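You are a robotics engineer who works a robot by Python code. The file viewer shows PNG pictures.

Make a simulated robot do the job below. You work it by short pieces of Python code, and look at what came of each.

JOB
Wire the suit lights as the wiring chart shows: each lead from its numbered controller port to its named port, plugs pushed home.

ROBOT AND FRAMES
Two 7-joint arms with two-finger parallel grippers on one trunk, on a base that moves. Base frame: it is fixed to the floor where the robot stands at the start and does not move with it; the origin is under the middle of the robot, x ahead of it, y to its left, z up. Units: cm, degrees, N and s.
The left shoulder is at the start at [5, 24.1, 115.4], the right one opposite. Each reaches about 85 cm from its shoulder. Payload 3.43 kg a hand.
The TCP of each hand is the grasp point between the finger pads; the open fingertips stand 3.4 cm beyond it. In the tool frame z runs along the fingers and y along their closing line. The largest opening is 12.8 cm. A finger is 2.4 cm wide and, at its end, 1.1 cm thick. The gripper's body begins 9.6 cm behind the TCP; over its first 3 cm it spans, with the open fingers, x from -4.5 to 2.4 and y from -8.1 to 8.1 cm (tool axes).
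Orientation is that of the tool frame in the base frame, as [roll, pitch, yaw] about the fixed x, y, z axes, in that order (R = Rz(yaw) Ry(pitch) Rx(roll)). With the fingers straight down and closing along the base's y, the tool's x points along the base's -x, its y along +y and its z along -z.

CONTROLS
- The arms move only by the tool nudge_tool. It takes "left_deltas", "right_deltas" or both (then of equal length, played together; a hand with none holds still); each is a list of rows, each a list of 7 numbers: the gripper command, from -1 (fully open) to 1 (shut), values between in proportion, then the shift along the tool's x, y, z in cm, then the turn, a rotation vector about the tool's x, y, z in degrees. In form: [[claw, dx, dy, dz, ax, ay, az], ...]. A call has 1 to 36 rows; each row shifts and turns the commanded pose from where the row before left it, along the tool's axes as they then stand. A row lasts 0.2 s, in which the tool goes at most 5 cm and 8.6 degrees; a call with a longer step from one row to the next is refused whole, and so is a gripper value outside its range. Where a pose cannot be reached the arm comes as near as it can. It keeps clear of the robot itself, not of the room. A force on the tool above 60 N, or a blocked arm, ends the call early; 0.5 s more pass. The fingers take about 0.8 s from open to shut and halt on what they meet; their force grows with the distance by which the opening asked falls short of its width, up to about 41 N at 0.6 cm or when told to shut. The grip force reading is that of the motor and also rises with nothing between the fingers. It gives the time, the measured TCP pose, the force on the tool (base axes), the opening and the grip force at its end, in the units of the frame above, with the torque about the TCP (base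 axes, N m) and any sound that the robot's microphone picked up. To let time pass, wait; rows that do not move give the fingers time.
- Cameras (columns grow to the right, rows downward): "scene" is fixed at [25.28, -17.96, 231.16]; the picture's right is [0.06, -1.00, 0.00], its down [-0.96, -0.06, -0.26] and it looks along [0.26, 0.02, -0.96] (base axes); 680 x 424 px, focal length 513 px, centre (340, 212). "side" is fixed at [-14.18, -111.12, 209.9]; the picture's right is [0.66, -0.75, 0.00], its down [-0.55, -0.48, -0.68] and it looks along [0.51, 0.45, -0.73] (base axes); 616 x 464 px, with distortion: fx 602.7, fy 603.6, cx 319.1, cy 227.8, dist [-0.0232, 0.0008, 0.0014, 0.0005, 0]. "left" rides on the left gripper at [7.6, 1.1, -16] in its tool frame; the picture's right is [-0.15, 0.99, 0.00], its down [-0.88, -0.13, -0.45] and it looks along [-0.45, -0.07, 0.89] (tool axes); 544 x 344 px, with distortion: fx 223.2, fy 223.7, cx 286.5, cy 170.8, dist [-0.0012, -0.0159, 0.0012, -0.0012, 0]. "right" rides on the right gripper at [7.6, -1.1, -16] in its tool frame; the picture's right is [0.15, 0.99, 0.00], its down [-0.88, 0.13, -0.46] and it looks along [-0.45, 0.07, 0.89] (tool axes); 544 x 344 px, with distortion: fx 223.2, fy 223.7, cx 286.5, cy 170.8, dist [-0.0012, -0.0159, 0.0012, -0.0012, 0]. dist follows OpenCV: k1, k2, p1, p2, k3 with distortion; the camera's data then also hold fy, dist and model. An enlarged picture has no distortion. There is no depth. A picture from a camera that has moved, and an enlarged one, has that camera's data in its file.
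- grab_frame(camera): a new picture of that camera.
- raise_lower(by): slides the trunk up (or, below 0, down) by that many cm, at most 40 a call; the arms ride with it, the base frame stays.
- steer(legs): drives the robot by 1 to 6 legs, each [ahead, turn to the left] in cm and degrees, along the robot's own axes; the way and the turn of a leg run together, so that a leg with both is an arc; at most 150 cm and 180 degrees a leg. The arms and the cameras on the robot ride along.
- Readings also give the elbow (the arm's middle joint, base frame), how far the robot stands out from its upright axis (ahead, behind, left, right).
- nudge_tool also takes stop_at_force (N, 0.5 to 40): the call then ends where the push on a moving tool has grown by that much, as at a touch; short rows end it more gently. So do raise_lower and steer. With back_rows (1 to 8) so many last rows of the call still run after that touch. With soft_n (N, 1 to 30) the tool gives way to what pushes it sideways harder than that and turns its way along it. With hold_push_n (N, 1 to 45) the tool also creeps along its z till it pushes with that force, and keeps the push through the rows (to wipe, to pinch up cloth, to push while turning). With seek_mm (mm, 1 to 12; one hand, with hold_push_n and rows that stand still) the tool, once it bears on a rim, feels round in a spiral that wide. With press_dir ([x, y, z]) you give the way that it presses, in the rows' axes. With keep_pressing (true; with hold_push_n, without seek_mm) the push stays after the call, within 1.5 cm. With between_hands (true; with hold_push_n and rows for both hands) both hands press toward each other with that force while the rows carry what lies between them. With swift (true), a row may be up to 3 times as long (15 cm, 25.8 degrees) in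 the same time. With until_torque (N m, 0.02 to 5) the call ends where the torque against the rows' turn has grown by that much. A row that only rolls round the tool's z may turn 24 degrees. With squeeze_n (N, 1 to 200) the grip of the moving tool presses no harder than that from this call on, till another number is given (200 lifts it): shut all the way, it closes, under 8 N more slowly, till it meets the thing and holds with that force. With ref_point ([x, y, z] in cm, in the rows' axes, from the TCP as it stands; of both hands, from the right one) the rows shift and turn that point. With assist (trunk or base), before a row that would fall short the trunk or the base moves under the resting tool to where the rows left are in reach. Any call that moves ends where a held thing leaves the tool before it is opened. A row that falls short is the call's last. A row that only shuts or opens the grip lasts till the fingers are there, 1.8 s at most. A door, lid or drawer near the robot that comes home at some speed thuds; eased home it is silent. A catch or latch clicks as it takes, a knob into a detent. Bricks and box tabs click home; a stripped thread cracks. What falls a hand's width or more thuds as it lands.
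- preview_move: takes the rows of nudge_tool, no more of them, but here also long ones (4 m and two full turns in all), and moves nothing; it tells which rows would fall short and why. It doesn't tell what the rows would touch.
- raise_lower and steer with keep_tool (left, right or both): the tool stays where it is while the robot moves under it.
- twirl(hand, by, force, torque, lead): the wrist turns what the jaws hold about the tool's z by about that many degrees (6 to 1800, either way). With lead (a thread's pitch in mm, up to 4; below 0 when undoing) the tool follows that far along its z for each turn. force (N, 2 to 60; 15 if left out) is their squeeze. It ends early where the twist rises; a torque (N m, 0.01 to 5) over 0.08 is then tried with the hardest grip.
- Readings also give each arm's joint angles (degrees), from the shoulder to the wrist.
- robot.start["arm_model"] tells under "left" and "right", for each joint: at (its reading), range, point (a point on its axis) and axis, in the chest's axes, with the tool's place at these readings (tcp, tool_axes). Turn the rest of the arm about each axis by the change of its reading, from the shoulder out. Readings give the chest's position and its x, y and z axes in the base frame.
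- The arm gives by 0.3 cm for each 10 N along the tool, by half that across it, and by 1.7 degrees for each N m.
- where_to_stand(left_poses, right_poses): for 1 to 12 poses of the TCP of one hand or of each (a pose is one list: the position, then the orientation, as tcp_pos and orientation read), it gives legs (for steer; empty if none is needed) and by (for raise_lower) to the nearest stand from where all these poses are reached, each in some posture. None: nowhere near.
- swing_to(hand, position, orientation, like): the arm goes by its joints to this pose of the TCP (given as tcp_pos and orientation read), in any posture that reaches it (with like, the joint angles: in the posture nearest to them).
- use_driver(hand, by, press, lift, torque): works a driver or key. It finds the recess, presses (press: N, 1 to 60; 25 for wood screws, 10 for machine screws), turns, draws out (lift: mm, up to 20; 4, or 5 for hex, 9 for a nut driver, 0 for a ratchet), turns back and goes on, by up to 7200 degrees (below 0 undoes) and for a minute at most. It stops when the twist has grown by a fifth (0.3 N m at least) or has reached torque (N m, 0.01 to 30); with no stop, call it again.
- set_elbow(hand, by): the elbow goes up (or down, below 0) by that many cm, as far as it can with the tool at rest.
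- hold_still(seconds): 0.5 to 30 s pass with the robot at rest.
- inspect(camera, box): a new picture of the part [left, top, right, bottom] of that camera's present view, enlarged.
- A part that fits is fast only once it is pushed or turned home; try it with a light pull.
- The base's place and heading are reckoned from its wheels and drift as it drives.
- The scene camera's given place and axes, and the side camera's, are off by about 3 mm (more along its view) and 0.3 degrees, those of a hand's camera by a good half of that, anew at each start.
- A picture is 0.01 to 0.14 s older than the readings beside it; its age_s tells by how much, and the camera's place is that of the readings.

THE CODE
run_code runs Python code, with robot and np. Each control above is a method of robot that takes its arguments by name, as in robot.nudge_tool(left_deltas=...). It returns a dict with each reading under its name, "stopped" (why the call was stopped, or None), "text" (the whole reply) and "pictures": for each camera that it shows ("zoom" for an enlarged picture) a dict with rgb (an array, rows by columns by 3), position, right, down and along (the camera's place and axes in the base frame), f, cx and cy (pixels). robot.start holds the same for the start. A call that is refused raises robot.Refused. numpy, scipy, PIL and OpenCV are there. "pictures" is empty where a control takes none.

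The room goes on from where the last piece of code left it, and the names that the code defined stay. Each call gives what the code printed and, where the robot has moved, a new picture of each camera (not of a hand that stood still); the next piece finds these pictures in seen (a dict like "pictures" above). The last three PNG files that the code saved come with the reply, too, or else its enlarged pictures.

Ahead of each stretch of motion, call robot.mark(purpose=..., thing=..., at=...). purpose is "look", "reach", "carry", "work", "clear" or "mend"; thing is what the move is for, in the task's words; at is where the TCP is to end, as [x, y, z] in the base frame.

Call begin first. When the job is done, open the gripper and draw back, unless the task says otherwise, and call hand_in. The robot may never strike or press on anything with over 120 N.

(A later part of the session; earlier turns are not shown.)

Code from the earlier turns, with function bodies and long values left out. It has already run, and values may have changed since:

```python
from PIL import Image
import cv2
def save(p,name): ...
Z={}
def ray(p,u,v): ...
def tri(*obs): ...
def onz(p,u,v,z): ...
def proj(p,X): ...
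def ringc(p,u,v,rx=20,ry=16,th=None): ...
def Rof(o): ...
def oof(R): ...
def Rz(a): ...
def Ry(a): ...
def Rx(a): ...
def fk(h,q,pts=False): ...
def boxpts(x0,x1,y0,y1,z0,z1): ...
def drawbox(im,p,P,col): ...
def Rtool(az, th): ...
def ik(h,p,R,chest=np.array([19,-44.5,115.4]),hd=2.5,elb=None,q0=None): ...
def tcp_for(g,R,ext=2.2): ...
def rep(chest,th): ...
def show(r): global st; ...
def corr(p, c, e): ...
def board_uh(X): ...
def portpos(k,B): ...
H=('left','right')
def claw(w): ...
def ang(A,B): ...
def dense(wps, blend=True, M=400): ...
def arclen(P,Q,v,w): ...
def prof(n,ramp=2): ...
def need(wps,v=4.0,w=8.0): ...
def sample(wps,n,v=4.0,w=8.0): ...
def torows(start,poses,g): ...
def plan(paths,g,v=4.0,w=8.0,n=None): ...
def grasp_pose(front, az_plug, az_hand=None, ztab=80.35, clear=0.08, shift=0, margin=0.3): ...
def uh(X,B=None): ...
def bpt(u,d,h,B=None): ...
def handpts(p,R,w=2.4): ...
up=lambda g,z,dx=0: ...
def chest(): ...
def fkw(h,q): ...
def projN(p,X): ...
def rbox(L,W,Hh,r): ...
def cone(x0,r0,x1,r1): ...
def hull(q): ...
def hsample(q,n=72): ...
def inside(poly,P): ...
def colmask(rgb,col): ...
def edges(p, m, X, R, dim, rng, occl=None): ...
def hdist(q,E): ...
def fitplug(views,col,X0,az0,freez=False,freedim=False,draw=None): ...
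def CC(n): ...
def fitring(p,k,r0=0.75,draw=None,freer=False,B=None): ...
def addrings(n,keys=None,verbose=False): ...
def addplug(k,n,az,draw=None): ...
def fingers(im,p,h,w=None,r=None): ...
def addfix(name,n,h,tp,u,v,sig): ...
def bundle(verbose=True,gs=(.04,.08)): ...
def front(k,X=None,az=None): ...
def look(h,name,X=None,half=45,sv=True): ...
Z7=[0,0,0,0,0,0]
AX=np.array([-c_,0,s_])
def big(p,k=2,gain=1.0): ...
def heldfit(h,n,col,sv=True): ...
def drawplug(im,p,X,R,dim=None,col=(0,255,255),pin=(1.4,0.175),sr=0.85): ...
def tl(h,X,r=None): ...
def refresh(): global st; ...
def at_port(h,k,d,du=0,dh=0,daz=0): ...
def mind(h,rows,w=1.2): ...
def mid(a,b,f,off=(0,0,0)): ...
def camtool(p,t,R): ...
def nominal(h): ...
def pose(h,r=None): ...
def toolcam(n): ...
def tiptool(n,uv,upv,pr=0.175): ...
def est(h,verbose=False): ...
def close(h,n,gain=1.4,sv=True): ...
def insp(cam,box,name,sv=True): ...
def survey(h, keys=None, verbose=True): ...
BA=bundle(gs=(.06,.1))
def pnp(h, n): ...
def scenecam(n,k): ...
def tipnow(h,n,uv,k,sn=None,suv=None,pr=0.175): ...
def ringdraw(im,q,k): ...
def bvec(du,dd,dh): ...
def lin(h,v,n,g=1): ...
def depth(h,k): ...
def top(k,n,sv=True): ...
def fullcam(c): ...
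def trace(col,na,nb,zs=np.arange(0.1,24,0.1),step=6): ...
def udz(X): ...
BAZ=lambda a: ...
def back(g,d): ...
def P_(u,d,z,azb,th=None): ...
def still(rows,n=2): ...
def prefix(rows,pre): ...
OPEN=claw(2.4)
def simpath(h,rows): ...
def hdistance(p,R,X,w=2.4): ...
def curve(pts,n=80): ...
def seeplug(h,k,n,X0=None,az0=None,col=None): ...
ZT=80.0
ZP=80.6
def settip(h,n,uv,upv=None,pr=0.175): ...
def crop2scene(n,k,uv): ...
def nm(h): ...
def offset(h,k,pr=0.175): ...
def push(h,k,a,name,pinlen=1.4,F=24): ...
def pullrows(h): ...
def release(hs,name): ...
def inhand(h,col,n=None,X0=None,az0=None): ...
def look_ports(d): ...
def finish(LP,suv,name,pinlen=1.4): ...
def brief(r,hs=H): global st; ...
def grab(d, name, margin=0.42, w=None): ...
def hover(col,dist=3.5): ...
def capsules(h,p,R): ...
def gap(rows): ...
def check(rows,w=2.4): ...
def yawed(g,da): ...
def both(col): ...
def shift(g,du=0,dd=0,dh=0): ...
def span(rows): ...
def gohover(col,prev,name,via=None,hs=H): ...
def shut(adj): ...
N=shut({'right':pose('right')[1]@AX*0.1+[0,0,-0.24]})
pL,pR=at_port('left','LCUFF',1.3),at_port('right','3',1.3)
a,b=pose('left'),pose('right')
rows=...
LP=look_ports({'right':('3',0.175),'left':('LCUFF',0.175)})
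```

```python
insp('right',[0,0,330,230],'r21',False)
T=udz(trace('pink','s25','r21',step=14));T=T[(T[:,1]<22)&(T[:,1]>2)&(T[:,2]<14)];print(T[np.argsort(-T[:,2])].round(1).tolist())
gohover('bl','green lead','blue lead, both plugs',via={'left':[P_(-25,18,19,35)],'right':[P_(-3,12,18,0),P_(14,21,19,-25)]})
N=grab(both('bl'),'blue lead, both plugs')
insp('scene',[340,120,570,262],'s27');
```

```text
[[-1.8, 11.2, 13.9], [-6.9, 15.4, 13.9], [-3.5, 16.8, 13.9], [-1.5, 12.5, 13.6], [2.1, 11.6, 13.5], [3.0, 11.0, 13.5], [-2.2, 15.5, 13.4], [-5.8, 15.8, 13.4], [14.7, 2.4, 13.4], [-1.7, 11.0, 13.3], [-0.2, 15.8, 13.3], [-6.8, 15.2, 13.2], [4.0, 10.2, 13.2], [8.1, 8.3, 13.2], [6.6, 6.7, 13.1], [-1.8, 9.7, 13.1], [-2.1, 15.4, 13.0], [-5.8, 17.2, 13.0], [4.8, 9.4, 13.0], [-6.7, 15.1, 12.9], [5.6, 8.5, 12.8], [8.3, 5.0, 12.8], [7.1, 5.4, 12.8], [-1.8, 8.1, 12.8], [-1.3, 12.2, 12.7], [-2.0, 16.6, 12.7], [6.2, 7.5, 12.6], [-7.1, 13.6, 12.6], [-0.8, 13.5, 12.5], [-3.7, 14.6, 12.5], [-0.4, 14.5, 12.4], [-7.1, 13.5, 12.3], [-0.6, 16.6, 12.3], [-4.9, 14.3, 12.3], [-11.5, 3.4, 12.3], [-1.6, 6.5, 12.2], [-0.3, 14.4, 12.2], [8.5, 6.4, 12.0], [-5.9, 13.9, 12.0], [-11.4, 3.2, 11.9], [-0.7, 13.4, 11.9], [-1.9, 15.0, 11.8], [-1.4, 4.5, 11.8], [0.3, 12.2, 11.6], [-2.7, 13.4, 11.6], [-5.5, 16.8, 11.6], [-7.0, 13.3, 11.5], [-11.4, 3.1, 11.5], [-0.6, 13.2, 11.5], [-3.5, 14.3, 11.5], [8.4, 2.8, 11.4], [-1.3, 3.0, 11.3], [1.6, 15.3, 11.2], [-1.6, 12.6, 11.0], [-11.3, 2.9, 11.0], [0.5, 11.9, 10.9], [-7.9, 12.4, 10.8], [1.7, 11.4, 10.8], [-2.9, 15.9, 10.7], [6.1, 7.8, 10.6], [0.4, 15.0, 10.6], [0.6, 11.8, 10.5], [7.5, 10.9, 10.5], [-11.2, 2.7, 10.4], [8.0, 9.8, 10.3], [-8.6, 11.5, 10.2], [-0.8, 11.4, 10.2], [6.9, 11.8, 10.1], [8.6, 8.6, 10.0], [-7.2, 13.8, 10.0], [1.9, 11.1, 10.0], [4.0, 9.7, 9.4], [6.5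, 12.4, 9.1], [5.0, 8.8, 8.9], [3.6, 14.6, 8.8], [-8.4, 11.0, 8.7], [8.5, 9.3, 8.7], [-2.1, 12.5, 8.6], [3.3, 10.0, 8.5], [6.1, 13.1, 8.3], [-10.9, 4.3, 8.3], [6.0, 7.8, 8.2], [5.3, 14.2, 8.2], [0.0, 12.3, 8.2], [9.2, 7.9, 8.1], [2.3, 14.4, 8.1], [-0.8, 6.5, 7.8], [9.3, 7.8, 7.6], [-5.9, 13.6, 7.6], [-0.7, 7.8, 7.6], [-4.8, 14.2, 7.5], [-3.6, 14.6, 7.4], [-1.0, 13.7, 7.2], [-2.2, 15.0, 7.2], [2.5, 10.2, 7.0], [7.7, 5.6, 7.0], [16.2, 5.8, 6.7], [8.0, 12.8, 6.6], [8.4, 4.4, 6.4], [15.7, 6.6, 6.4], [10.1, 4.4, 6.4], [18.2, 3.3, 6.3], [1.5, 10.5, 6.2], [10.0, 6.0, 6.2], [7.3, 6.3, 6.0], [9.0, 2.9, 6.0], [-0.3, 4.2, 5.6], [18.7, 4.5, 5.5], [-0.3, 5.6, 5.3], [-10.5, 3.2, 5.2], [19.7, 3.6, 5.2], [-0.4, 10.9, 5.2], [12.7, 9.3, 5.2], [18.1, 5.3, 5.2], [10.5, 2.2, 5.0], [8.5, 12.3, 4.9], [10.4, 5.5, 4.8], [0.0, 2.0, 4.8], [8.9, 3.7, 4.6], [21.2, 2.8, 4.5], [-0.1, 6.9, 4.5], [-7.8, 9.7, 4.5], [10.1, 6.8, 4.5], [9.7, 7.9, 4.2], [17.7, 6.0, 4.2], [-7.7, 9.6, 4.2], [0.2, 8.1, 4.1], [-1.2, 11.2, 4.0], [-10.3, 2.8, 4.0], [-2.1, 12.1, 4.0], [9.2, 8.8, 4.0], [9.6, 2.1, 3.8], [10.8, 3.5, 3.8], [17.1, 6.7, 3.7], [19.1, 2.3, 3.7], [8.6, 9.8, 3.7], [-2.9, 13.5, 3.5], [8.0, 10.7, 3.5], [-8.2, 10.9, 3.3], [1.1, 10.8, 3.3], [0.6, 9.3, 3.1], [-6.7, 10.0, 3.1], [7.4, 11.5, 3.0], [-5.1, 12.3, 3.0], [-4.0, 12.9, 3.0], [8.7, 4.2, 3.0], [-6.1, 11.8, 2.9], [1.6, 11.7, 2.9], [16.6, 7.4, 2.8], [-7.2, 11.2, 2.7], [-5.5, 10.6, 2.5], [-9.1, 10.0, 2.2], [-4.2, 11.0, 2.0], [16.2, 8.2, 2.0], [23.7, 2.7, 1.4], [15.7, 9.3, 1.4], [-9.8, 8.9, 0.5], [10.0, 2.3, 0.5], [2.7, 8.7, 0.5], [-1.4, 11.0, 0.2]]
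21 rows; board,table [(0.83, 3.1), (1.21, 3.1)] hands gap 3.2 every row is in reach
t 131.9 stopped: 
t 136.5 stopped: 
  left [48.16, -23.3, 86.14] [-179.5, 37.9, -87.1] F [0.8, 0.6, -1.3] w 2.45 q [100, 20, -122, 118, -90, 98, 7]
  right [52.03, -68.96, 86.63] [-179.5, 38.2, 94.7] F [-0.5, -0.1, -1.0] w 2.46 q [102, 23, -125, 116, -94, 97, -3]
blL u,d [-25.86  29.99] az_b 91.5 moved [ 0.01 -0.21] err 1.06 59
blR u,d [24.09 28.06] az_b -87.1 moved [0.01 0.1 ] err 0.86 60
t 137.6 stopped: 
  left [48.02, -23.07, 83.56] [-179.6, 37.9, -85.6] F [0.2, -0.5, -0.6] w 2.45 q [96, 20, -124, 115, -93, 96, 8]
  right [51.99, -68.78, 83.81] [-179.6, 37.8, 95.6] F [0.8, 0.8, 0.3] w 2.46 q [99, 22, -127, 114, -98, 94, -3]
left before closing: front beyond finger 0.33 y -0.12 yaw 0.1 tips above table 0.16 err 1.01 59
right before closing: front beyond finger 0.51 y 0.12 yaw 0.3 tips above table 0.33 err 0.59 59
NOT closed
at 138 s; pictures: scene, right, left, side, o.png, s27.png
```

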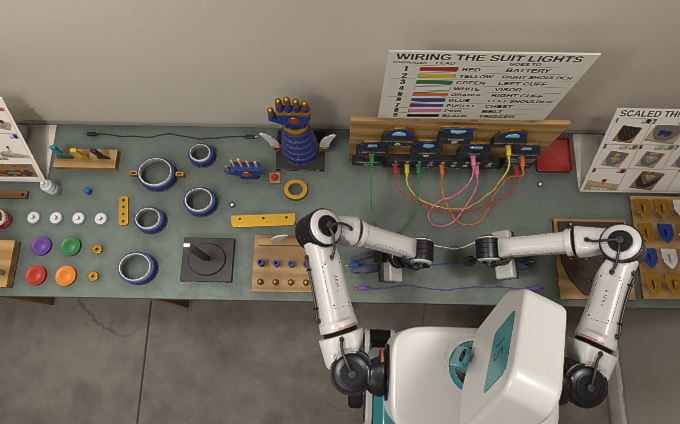

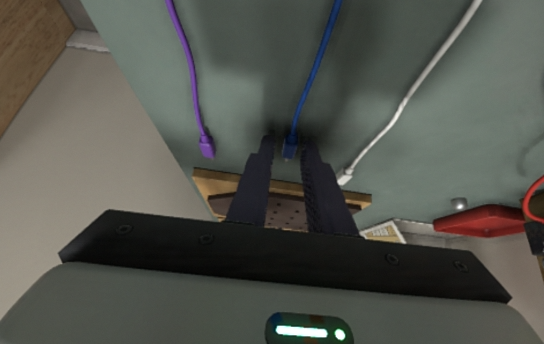

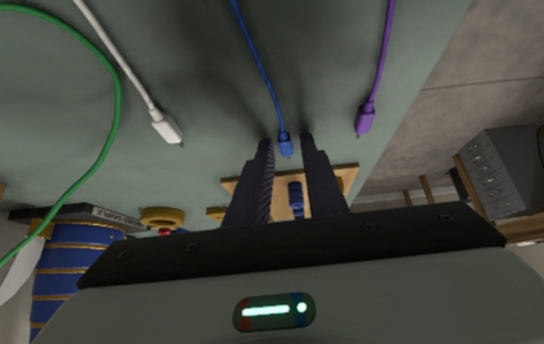

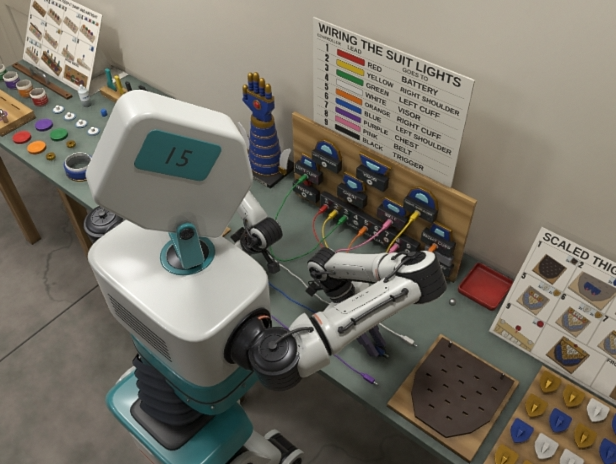

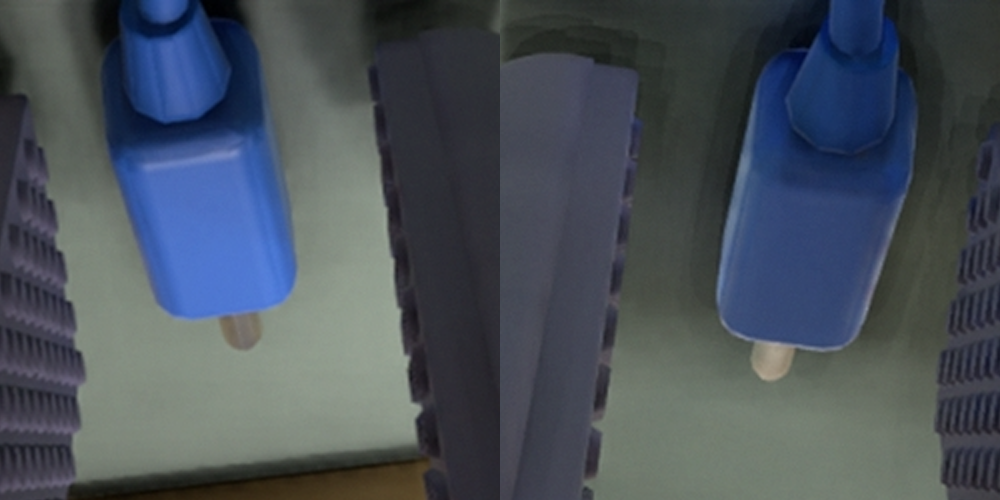

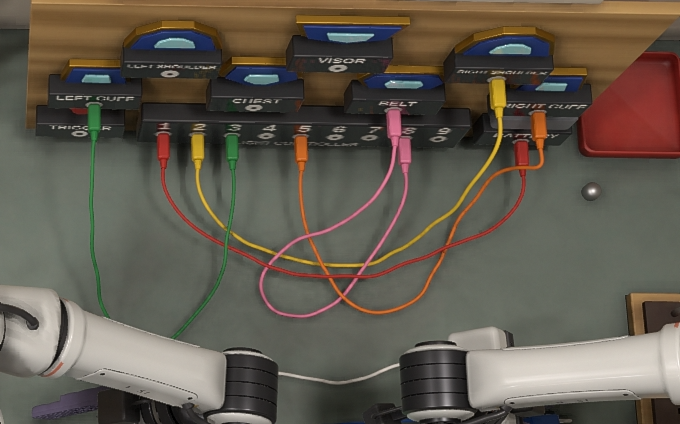

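```python
N=shut({'right':[0,0,-0.22],'left':pose('left')[1]@AX*-0.05+[0,0,-0.06]})
```

```text
t 138.7 stopped: 
  left [48.05, -23.06, 83.58] [179.8, 37.8, -86.0] F [-0.3, 0.1, 0.7] w 1.05 q [96, 20, -124, 115, -93, 96, 7]
  right [52.18, -68.79, 83.34] [-180.0, 37.9, 96.1] F [1.8, 0.2, 3.4] w 1.07 q [99, 22, -127, 114, -99, 94, -3]
left tips above table 0.2
right tips above table -0.05
at 139 s; pictures: scene, right, left, side, o.png
```

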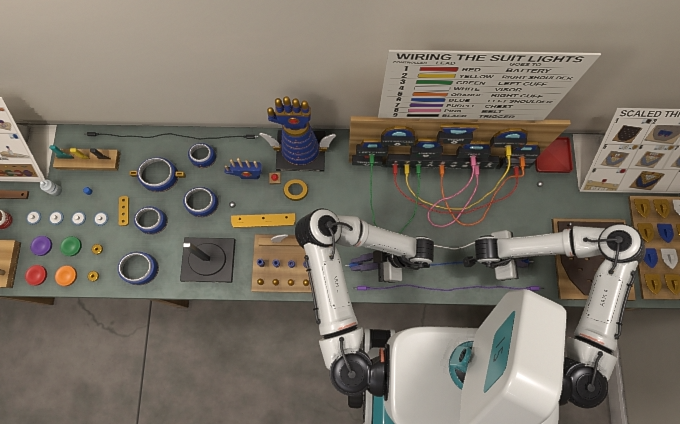

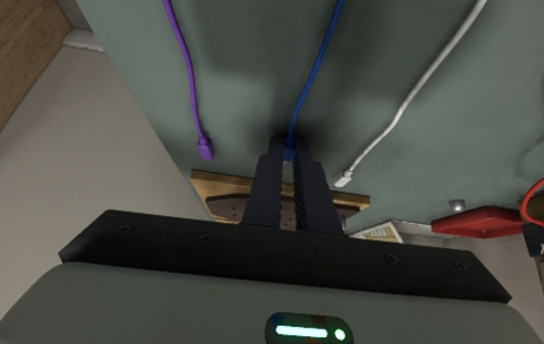

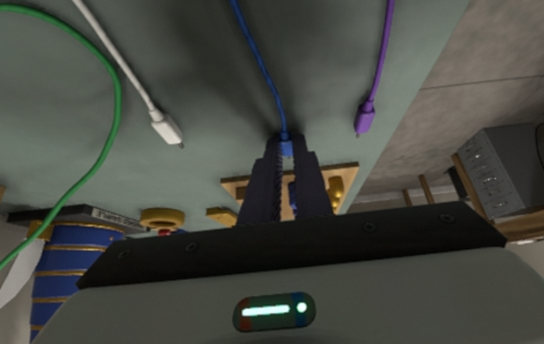

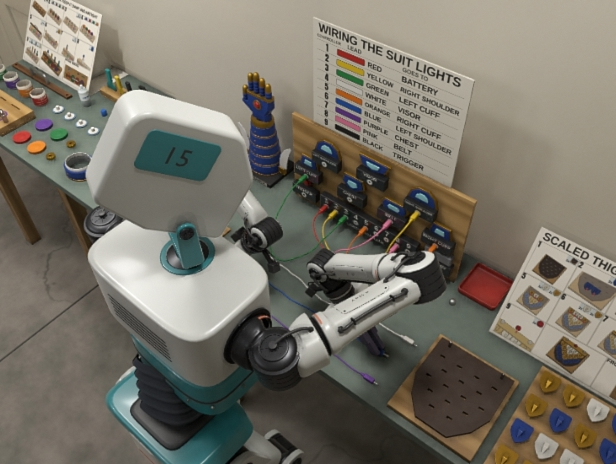

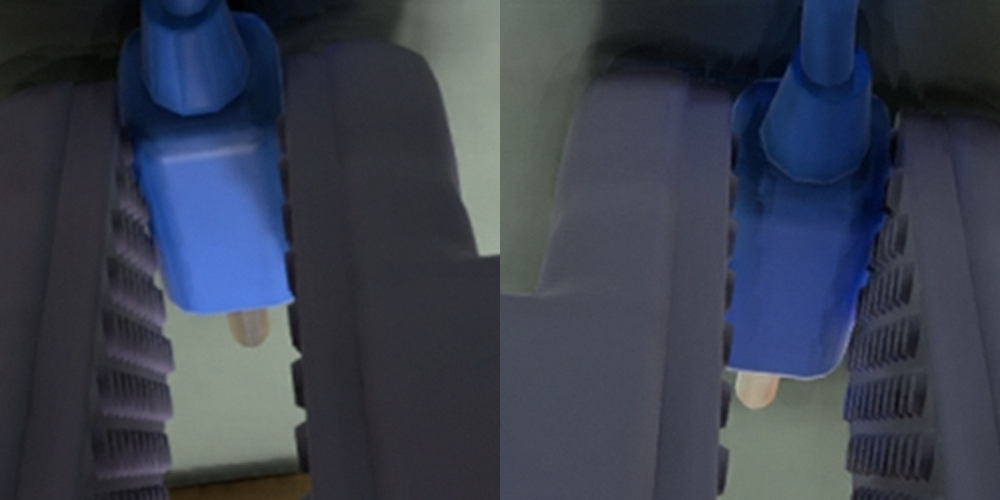

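```python
settip('left',N['left'],(550,328));settip('right',N['right'],(555,390),upv=-2.82)
pL,pR=at_port('left','LSH',1.3),at_port('right','6',1.3)
a,b=pose('left'),pose('right')
rows=still(plan({'left':[shift(a,0.5,0,8),at_port('left','LSH',17,du=-8,dh=2,daz=40),at_port('left','LSH',7,du=-1,dh=1,daz=3),pL],
                 'right':[shift(b,-1.5,0,7),at_port('right','6',21,du=11,dh=9,daz=-40),at_port('right','6',13,dh=3,daz=-3),at_port('right','6',5,dh=.8),pR]},1,v=3.3,w=7))
print(span(rows));check(rows,1.2)
robot.mark(purpose='carry',thing='blue lead to LEFT SHOULDER and port 6',at=pR[0].tolist())
r=brief(robot.nudge_tool(**rows))
LP=look_ports({'right':('6',0.175),'left':('LSH',0.175)})
insp('scene',[370,130,520,250],'s28');
```

```text
left tip along,y,up [ 4.8  -0.02 -3.02] front of plug beyond finger 0.36
right tip along,y,up [ 4.97 -0.01 -2.82] front of plug beyond finger 0.54
[46.2, 45.6, 44.7, 43.0, 41.3, 39.5, 37.8, 36.1, 34.4, 32.8, 31.6, 30.2, 28.5, 26.9, 25.5, 24.8, 24.6, 24.5, 24.3, 24.3, 24.3, 24.3]
22 rows; board,table [(3.06, 1.21), (3.24, 0.99)] hands gap 1.8 every row is in reach
Traceback (most recent call last):
  File "code76", line 7, in <module>
    print(span(rows));check(rows,1.2)
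                      ~~~~~^^^^^^^^^^
  File "code63", line 15, in check
    assert 'every row' in t and gap(rows)>2
           ^^^^^^^^^^^^^^^^^^^^^^^^^^^^^^^^
AssertionError
at 139 s; pictures: scene, side
```

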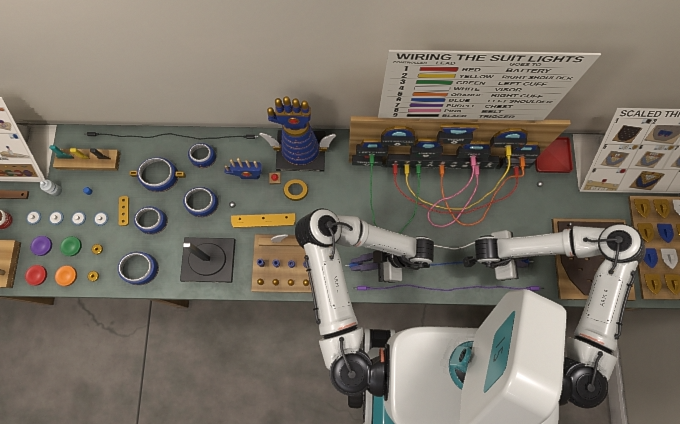

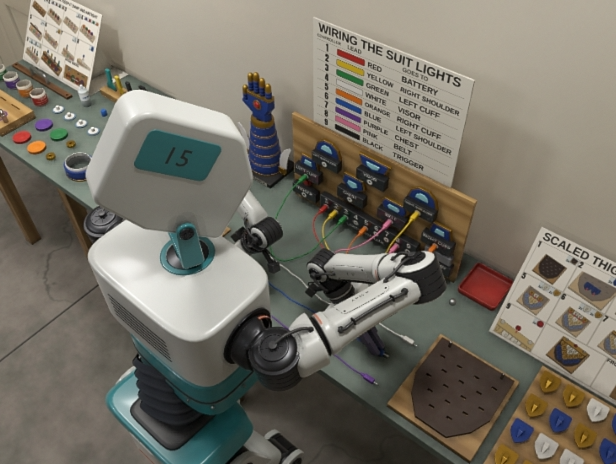

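```python
rows=still(plan({'left':[shift(a,0.3,0,8),at_port('left','LSH',17,du=-9,dh=2,daz=35),at_port('left','LSH',7,du=-1,dh=1,daz=3),pL],
                 'right':[shift(b,-1.0,0,7),at_port('right','6',21,du=15,dh=9,daz=-40),at_port('right','6',13,dh=3,daz=-3),at_port('right','6',5,dh=.8),pR]},1,v=3.3,w=7))
print(max(span(rows)));check(rows,1.2)
robot.mark(purpose='carry',thing='blue lead to LEFT SHOULDER and port 6',at=pR[0].tolist())
r=brief(robot.nudge_tool(**rows))
LP=look_ports({'right':('6',0.175),'left':('LSH',0.175)})
insp('scene',[370,130,520,250],'s28');
```

```text
46.3
22 rows; board,table [(3.06, 1.21), (3.24, 1.0)] hands gap 4.4 every row is in reach
t 143.3 stopped: 
  left [72.32, -30.84, 103.71] [180.0, 38.5, -176.9] F [0.1, 0.0, 1.0] w 1.05 q [117, 33, -111, 106, -109, 68, -100]
  right [73.14, -49.45, 88.1] [179.9, 38.1, -177.9] F [0.9, -0.4, 0.4] w 1.05 q [103, 14, -123, 96, -124, 57, -81]
right 4 rings; by hand camera and table height: du,d,dh [0.25 1.25 0.21]
right 6 tip du,d,dh [0.27 1.26 0.17]
left 6 rings; by hand camera and table height: du,d,dh [-0.11  1.36 -0.03]
left LSH tip du,d,dh [-0.1   1.35 -0.1 ]
at 143 s; pictures: scene, right, left, side, o.png, s28.png
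```

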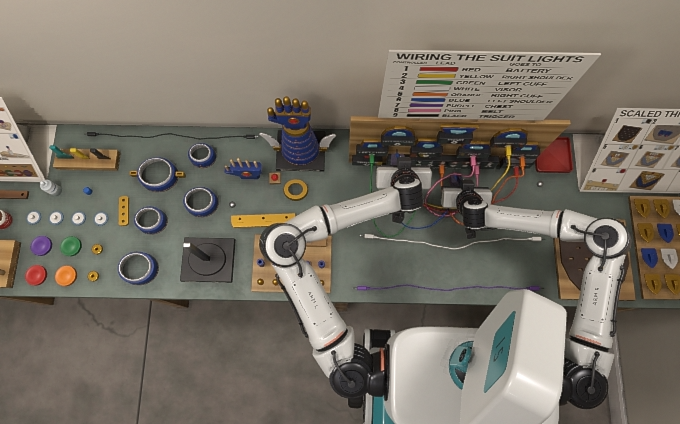

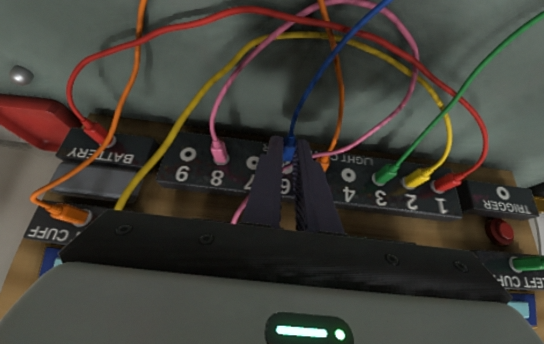

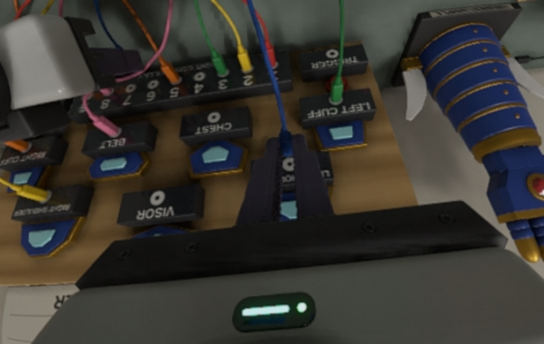

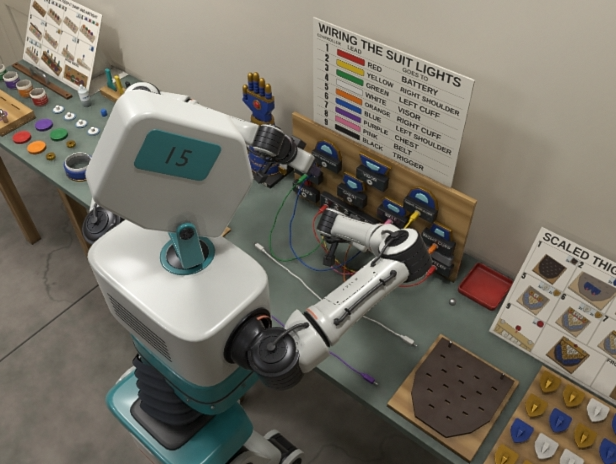

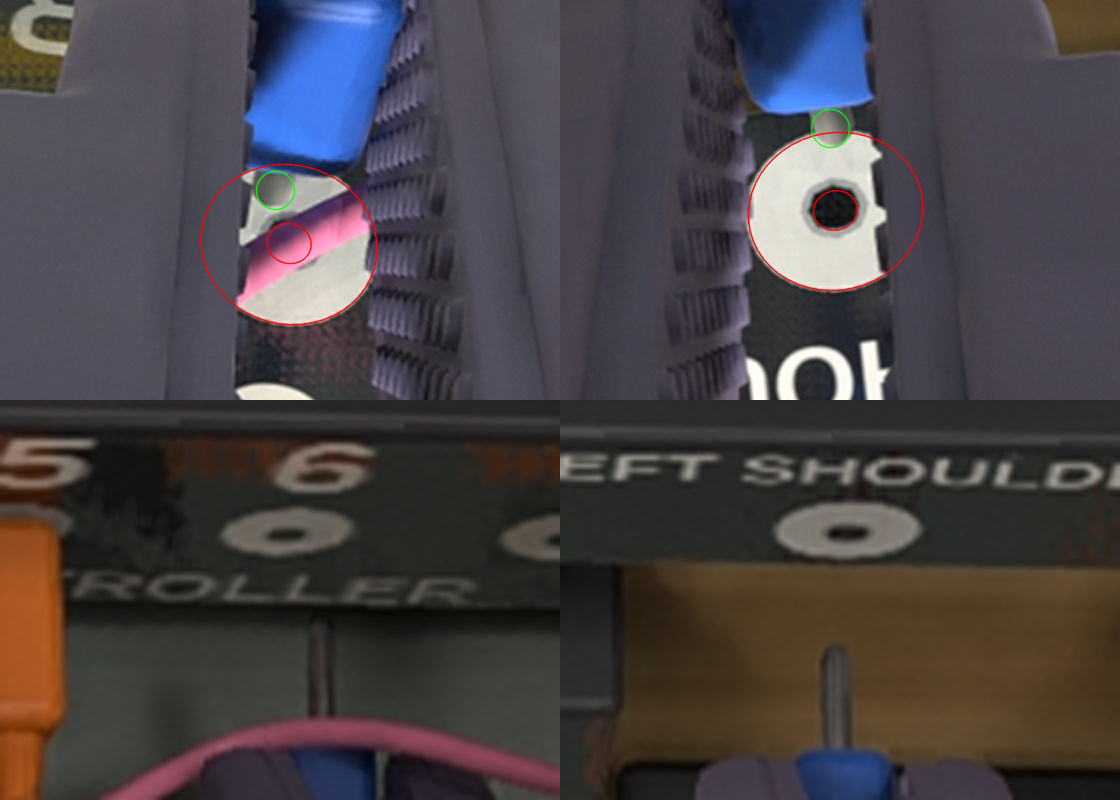

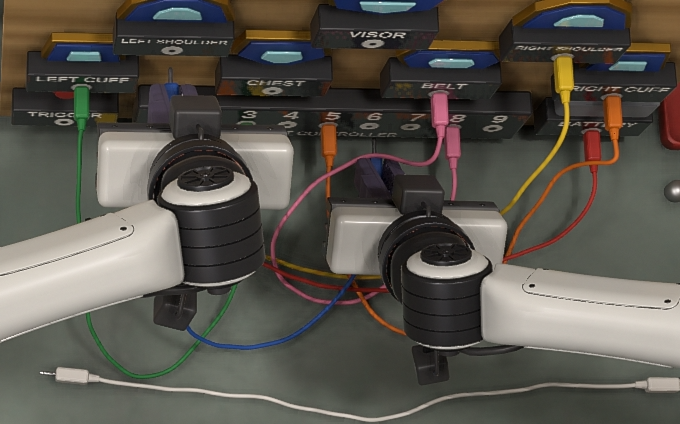

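```python
print(finish(LP,{'right':(321,230),'left':(275,258)},'blue lead'))
close('right','r22');insp('scene',[370,130,520,250],'s29');
```

```text
right 4 rings; by hand camera and table height: du,d,dh [0.25 1.25 0.21]
   with the scene camera [0.29 1.22 0.21] [0.043, 0.043] tip along,y,up [ 5.   -0.01 -2.83] before [ 4.97 -0.01 -2.82]
left 6 rings; by hand camera and table height: du,d,dh [-0.11  1.36 -0.03]
   with the scene camera [-0.13  1.37 -0.03] [0.02, 0.02] tip along,y,up [ 4.79 -0.02 -3.02] before [ 4.8  -0.02 -3.02]
t 144.3 stopped: 
right 4 rings; by hand camera and table height: du,d,dh [0.06 0.52 0.  ]
t 147.4 stopped: stopped in row 13 (right hand): the force on the tool changed by as much as
  right [75.85, -49.1, 87.81] [-180.0, 37.4, -177.3] F [-5.5, -1.5, 2.0] w 1.05 q [101, 12, -123, 88, -120, 54, -88]
  > heard: snap
right 6 tip du,d,dh [-0.07 -1.46 -0.11]
left 4 rings; by hand camera and table height: du,d,dh [0.01 0.4  0.15]
t 150.3 stopped: stopped in row 12 (left hand): the force on the tool changed by as much as 
  left [75.16, -30.82, 103.77] [179.7, 37.7, -177.2] F [-5.6, 0.8, 2.3] w 1.05 q [115, 31, -110, 98, -107, 67, -105]
  > heard: snap
left LSH tip du,d,dh [-0.02 -1.44 -0.07]
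t 151.2 stopped: 
  right [75.84, -49.1, 87.78] [-179.8, 37.7, -177.4] F [2.0, -0.1, 1.9] w 1.05 q [101, 13, -123, 89, -121, 54, -87]
  left [75.02, -30.75, 103.76] [179.9, 38.6, -176.9] F [-1.5, 0.2, 0.9] w 1.05 q [115, 31, -111, 99, -108, 66, -104]
right 6 tip du,d,dh [-0.06 -1.46 -0.1 ]
left LSH tip du,d,dh [-0.03 -1.38 -0.01]
True
at 151 s; pictures: scene, right, left, side, o.png, r22.png, s29.png
```

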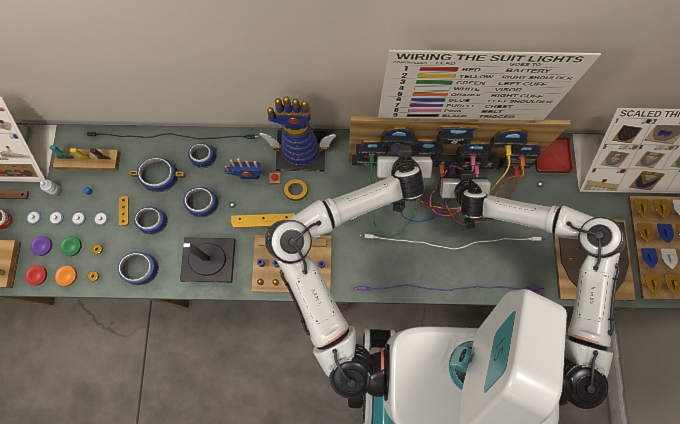

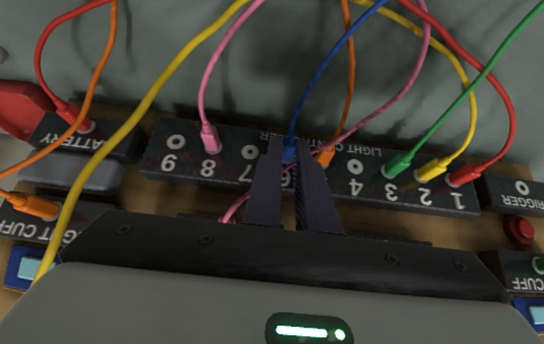

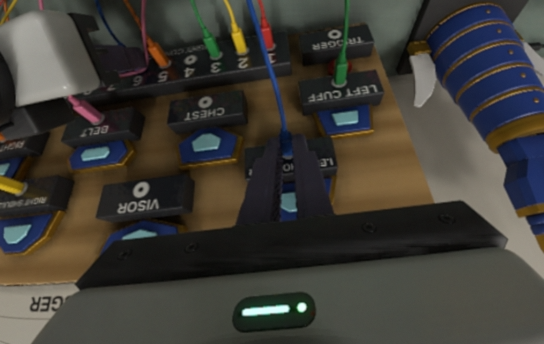

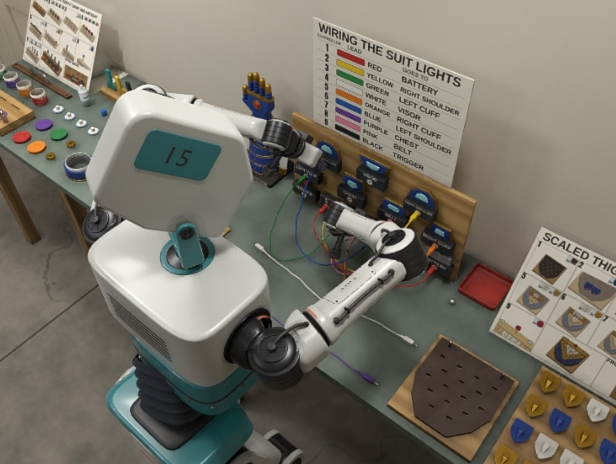

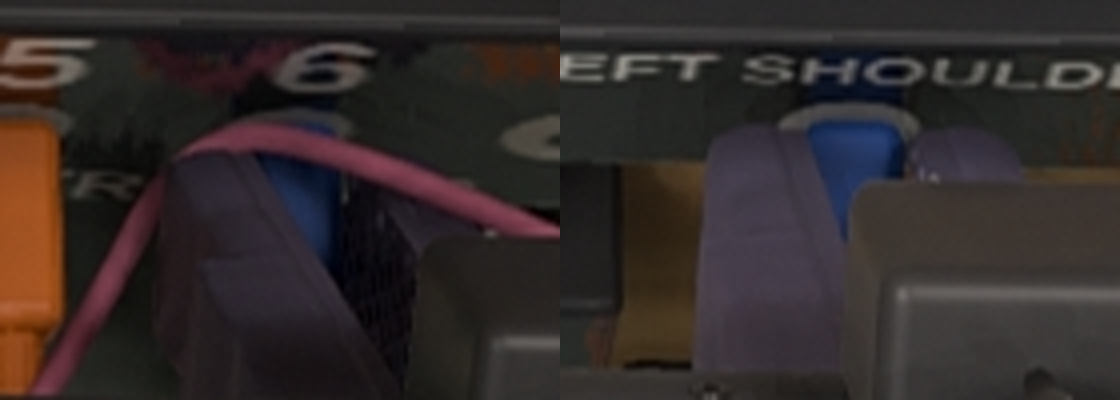

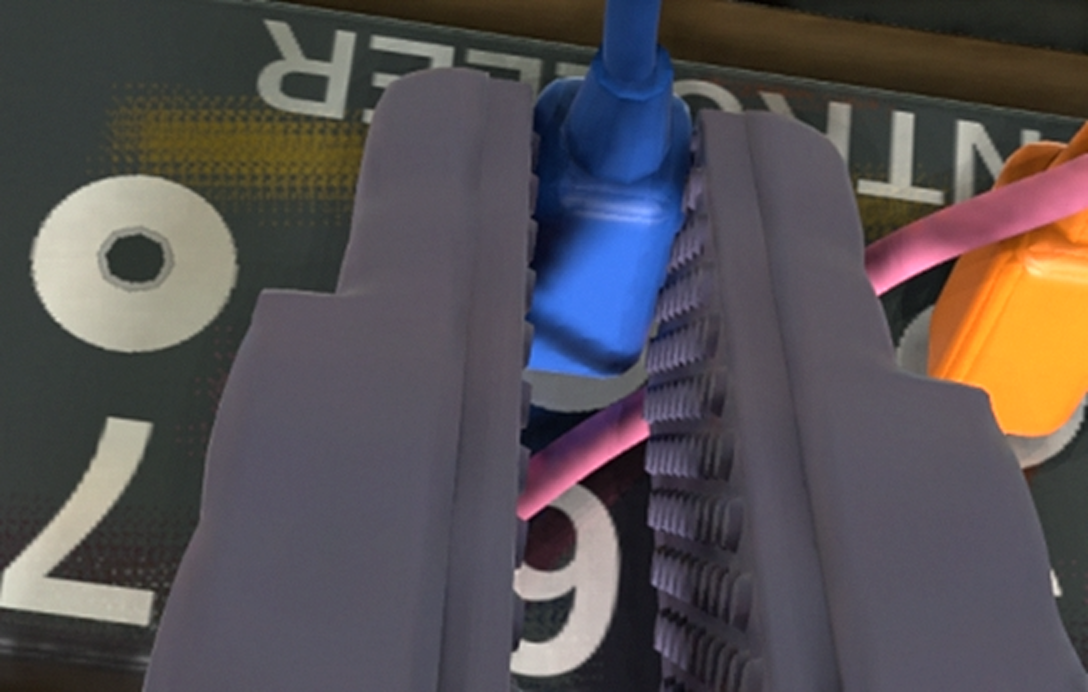

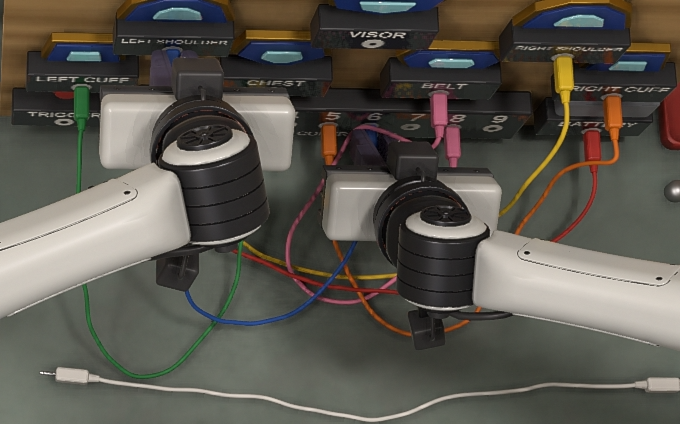

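```python
def release(hs,name,w=2.4):
    robot.mark(purpose='clear',thing=name,at=back(pose(hs[0]),5)[0].tolist())
    r=robot.nudge_tool(**{h+'_deltas':[[claw(w)]+Z7] for h in hs});brief(r,[])
G=hover('wh');G['left']=grasp_pose(*front('whL'),BAZ(78),ztab=ZT,clear=0.1,margin=0.42)
a,b=pose('left'),pose('right')
rows=still(plan({'left':[back(a,6.5),P_(-22,19,22,35),yawed(up(G['left'],9),-10),up(G['left'],3)],
                 'right':[back(b,7),P_(8,17,17,-5),P_(22,21,17,-45),yawed(up(G['right'],8),10),up(G['right'],3)]},OPEN,v=3.6,w=7.5),1)
for k in rows:
    for r_ in rows[k][:4]: r_[0]=claw(2.0)
check(rows)
release(list(H),'blue lead',2.0)
robot.mark(purpose='reach',thing='white lead, both plugs',at=G['left'][0].tolist())
r=brief(robot.nudge_tool(**rows))
ims=[];W={}
for h in H:
    k='wh'+h[0].upper();n=nm(h);look(h,n,X=BA['pl'][k],sv=False);W[h]=n;X,az=seeplug(h,k,n)
    im,q=big(CC(n),2,1.0);drawplug(im,q,X,Rz(az));ims.append(im[100:600,280:840])
Image.fromarray(np.hstack(ims)).save('o.png');insp('scene',[340,120,570,262],'s30');
```

```text
20 rows; board,table [(0.91, 3.1), (1.19, 3.1)] hands gap 7.9 every row is in reach
t 152.2 stopped: 
t 156.6 stopped: 
  left [56.64, -26.56, 86.51] [179.9, 37.8, -99.6] F [-0.1, 0.2, -0.2] w 2.4 q [99, 14, -120, 103, -96, 98, -13]
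  right [59.1, -72.99, 86.11] [-179.7, 38.2, 93.0] F [0.4, -0.9, 0.0] w 2.4 q [103, 27, -127, 103, -97, 93, -18]
whL u,d [-21.67  21.27] az_b 83.5 moved [-0.03 -0.31] err 0.4 38
whR u,d [28.04 21.23] az_b -89.2 moved [-0.13  0.34] err 0.41 27
at 157 s; pictures: scene, right, left, side, o.png, s30.png
```

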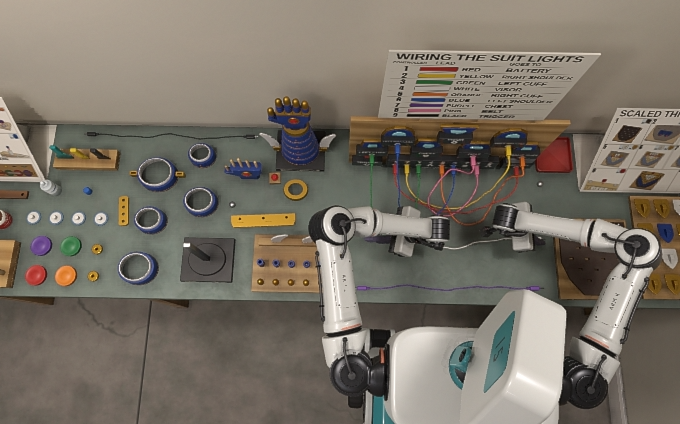

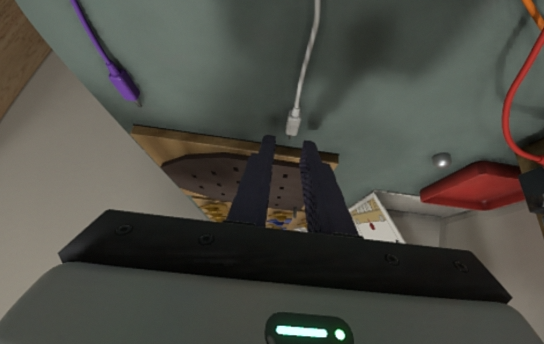

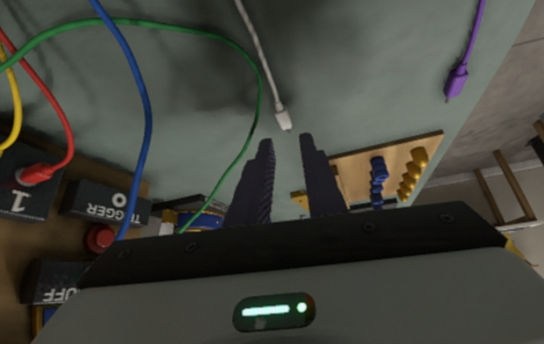

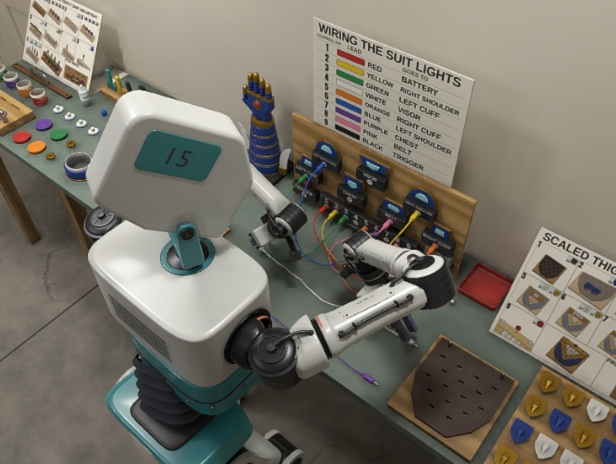

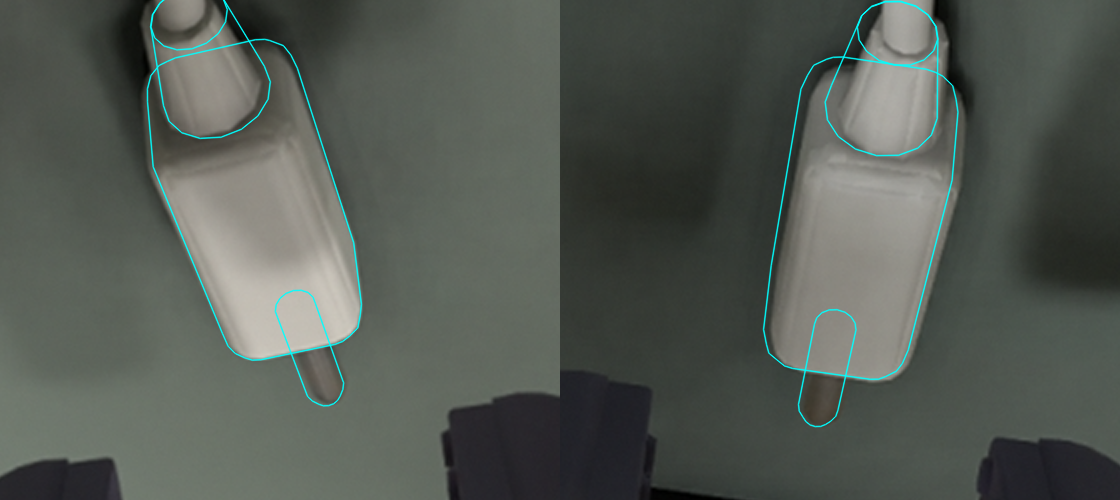

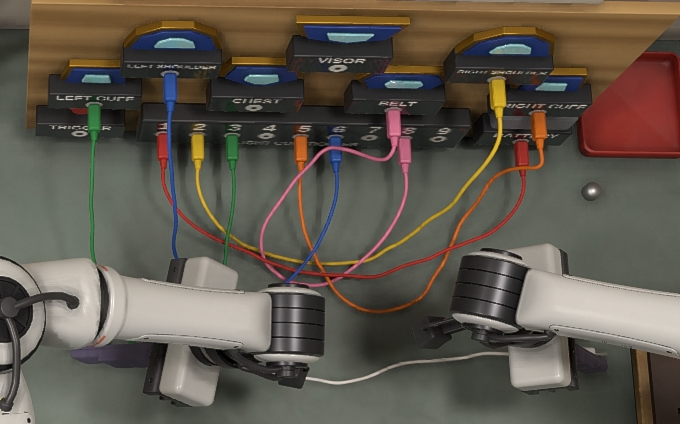

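```python
_cm=colmask
def colmask(rgb,col):
    if col!='wh': return _cm(rgb,col)
    f=cv2.GaussianBlur(rgb.astype(np.float32),(0,0),1.2)+8;s=f.sum(2);n=f/s[...,None]
    return np.minimum((n[...,0]-n[...,1]+0.011)/0.015,(s/3-62)/15)
def grab(d,name,margin=0.42,w=None):
    G={};S_={}
    for h,(col,X,az,azh) in d.items():
        n=nm(h);look(h,n,X=X,sv=False);X,az=seeplug(h,col+h[0].upper(),n,X,az,col);S_[h]=(X,az)
        G[h]=grasp_pose(*front('',X,az),azh,ztab=ZT,clear=0.04,margin=margin)
    robot.mark(purpose='reach',thing=name,at=G[list(d)[0]][0].tolist())
    brief(robot.nudge_tool(**still(plan({h:[G[h]] for h in d},OPEN if w is None else claw(w),n=4),1)),list(d))
    O={h:inhand(h,d[h][0],X0=S_[h][0],az0=S_[h][1]) for h in d}
    ok=all(0.1<o[0]<0.85 and abs(o[1])<0.6 and o[2]<0.28 for o in O.values())
    if ok: brief(robot.nudge_tool(**{h+'_deltas':[[1]+Z7] for h in d}),list(d))
    N={};ims=[]
    for h in d:
        N[h]=nm(h);close(h,N[h],sv=False);ims.append(big(Z[N[h]],2,1.3)[0][0:500,300:800])
    Image.fromarray(np.hstack(ims)).save('o.png');print('closed' if ok else 'NOT closed');return N
Xl=bpt(-21.67,21.27,0);Xl[2]=ZP;Xr=bpt(28.04,21.23,0);Xr[2]=ZP
N=grab({'left':('wh',Xl,BAZ(83.5),BAZ(78)),'right':('wh',Xr,BAZ(-89.2),None)},'white lead, both plugs')
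```

```text
whL u,d [-21.69  21.25] az_b 85.3 moved [0.02 0.03] err 0.87 57
whR u,d [28.1  21.15] az_b -89.8 moved [ 0.08 -0.06] err 0.19 56
t 157.8 stopped: 
  left [56.82, -26.94, 83.55] [179.8, 38.1, -99.0] F [0.3, 0.7, -0.1] w 2.4 q [96, 12, -122, 99, -98, 96, -13]
  right [59.34, -72.56, 83.6] [179.8, 37.8, 92.8] F [0.5, -0.7, -0.5] w 2.4 q [100, 26, -128, 101, -100, 91, -17]
left before closing: front beyond finger 0.32 y 0.21 yaw 6.4 tips above table 0.05 err 0.49 50
right before closing: front beyond finger 0.57 y -0.01 yaw 0.6 tips above table 0.1 err 0.53 46
t 158.6 stopped: 
  left [56.79, -26.93, 83.57] [179.8, 38.0, -99.1] F [0.1, -0.1, 1.1] w 1.08 q [96, 12, -122, 99, -98, 96, -13]
  right [59.33, -72.56, 83.61] [179.7, 37.7, 92.8] F [0.5, -0.9, 0.0] w 1.11 q [100, 26, -128, 101, -100, 91, -17]
closed
at 159 s; pictures: scene, right, left, side, o.png
```

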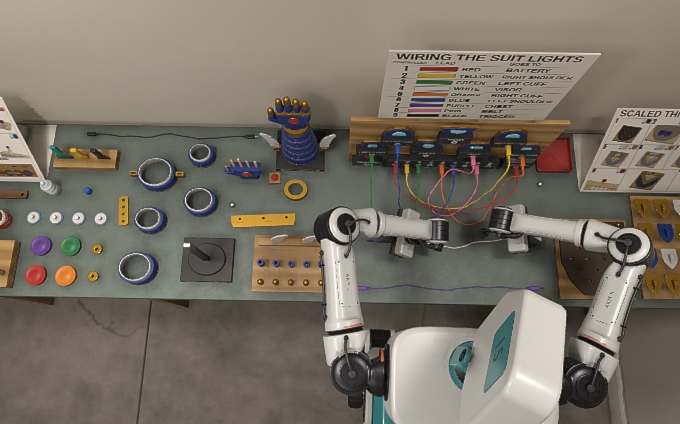

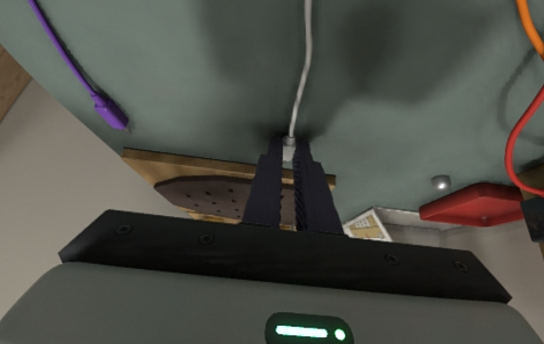

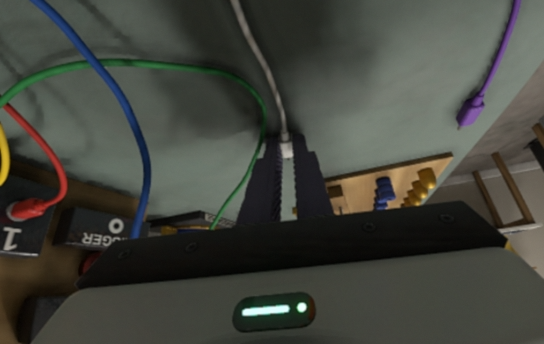

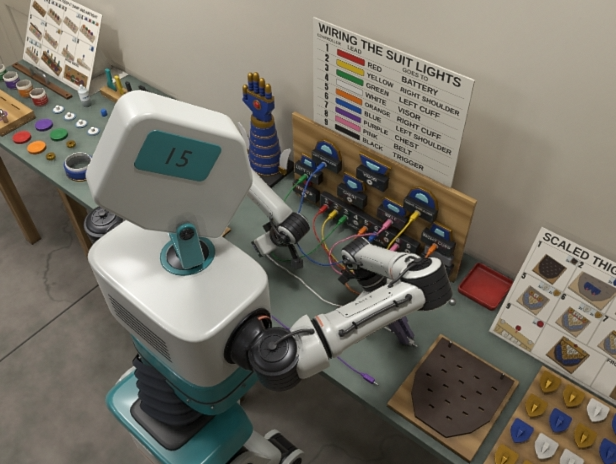

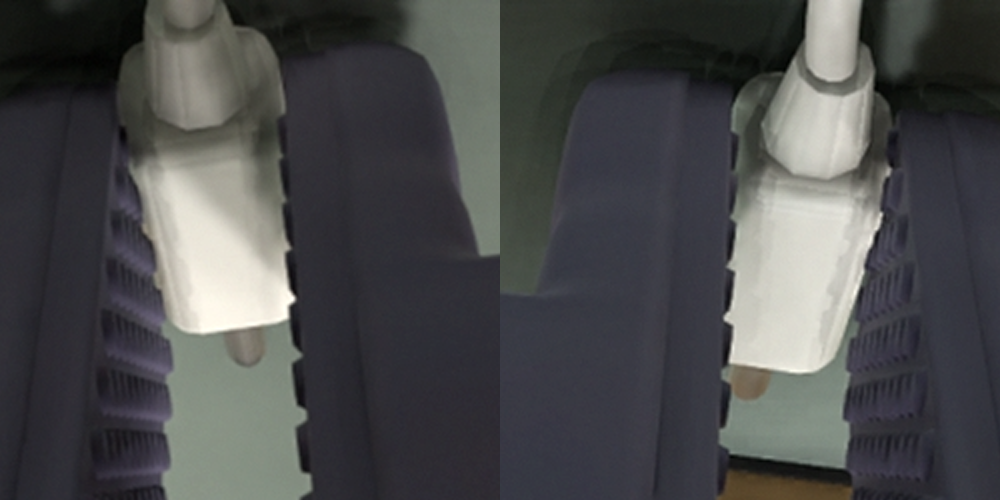

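```python
settip('left',N['left'],(547,347));settip('right',N['right'],(548,381))
pL=at_port('left','4',1.3);wR=at_port('right','VISOR',10,du=16,dh=3,daz=-5)
a,b=pose('left'),pose('right')
rows=still(plan({'left':[shift(a,0.5,1,7),at_port('left','4',20,du=-8,dh=9,daz=25),at_port('left','4',11,dh=8,daz=0),at_port('left','4',4.5,dh=3),at_port('left','4',2.6,dh=.2),pL],
                 'right':[shift(b,-1.0,0,7),at_port('right','VISOR',19,du=25,dh=-3,daz=-35),wR]},1,v=3.3,w=7))
print(max(span(rows)));check(rows,1.2)
BLUE=curve([(-15,3.7,20.7),(-15,7,19.5),(-14.7,10,16),(-14,14,9),(-12,17,3),(-8,18,1)]);GREEN=curve([(-21.5,3.7,12.7),(-21.5,8,11.5),(-21.3,13,7),(-20.5,17,3),(-16,20,.5)])
print([round(float(hdistance(p,R,np.r_[BLUE,GREEN],1.2).min()),1) for p,R in simpath('left',rows['left_deltas'])])
robot.mark(purpose='carry',thing='white lead to port 4 and VISOR',at=pL[0].tolist())
r=brief(robot.nudge_tool(**rows))
LP=look_ports({'left':('4',0.175)})
```

```text
left tip along,y,up [ 4.91 -0.07 -2.9 ] front of plug beyond finger 0.47
right tip along,y,up [ 5.02 -0.07 -2.92] front of plug beyond finger 0.58
46.1
21 rows; board,table [(3.17, 1.15), (11.82, 1.0)] hands gap 4.4 every row is in reach
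[1.9, 2.6, 5.0, 6.4, 7.2, 7.1, 7.1, 7.5, 8.3, 9.4, 9.7, 8.3, 7.9, 8.8, 8.7, 8.3, 6.4, 5.3, 5.0, 5.0, 5.0]
t 162.9 stopped: 
  left [72.55, -42.65, 87.97] [-179.7, 38.3, -177.4] F [0.4, -1.1, -0.5] w 1.08 q [99, 9, -119, 92, -124, 63, -79]
  right [65.18, -61.94, 109.0] [179.9, 37.8, 177.8] F [0.3, -0.1, -0.2] w 1.11 q [129, 44, -110, 121, -100, 75, -99]
left 3 rings; by hand camera and table height: du,d,dh [0.18 1.54 0.  ]
left 4 tip du,d,dh [0.22 1.57 0.07]
at 163 s; pictures: scene, right, left, side, o.png
```

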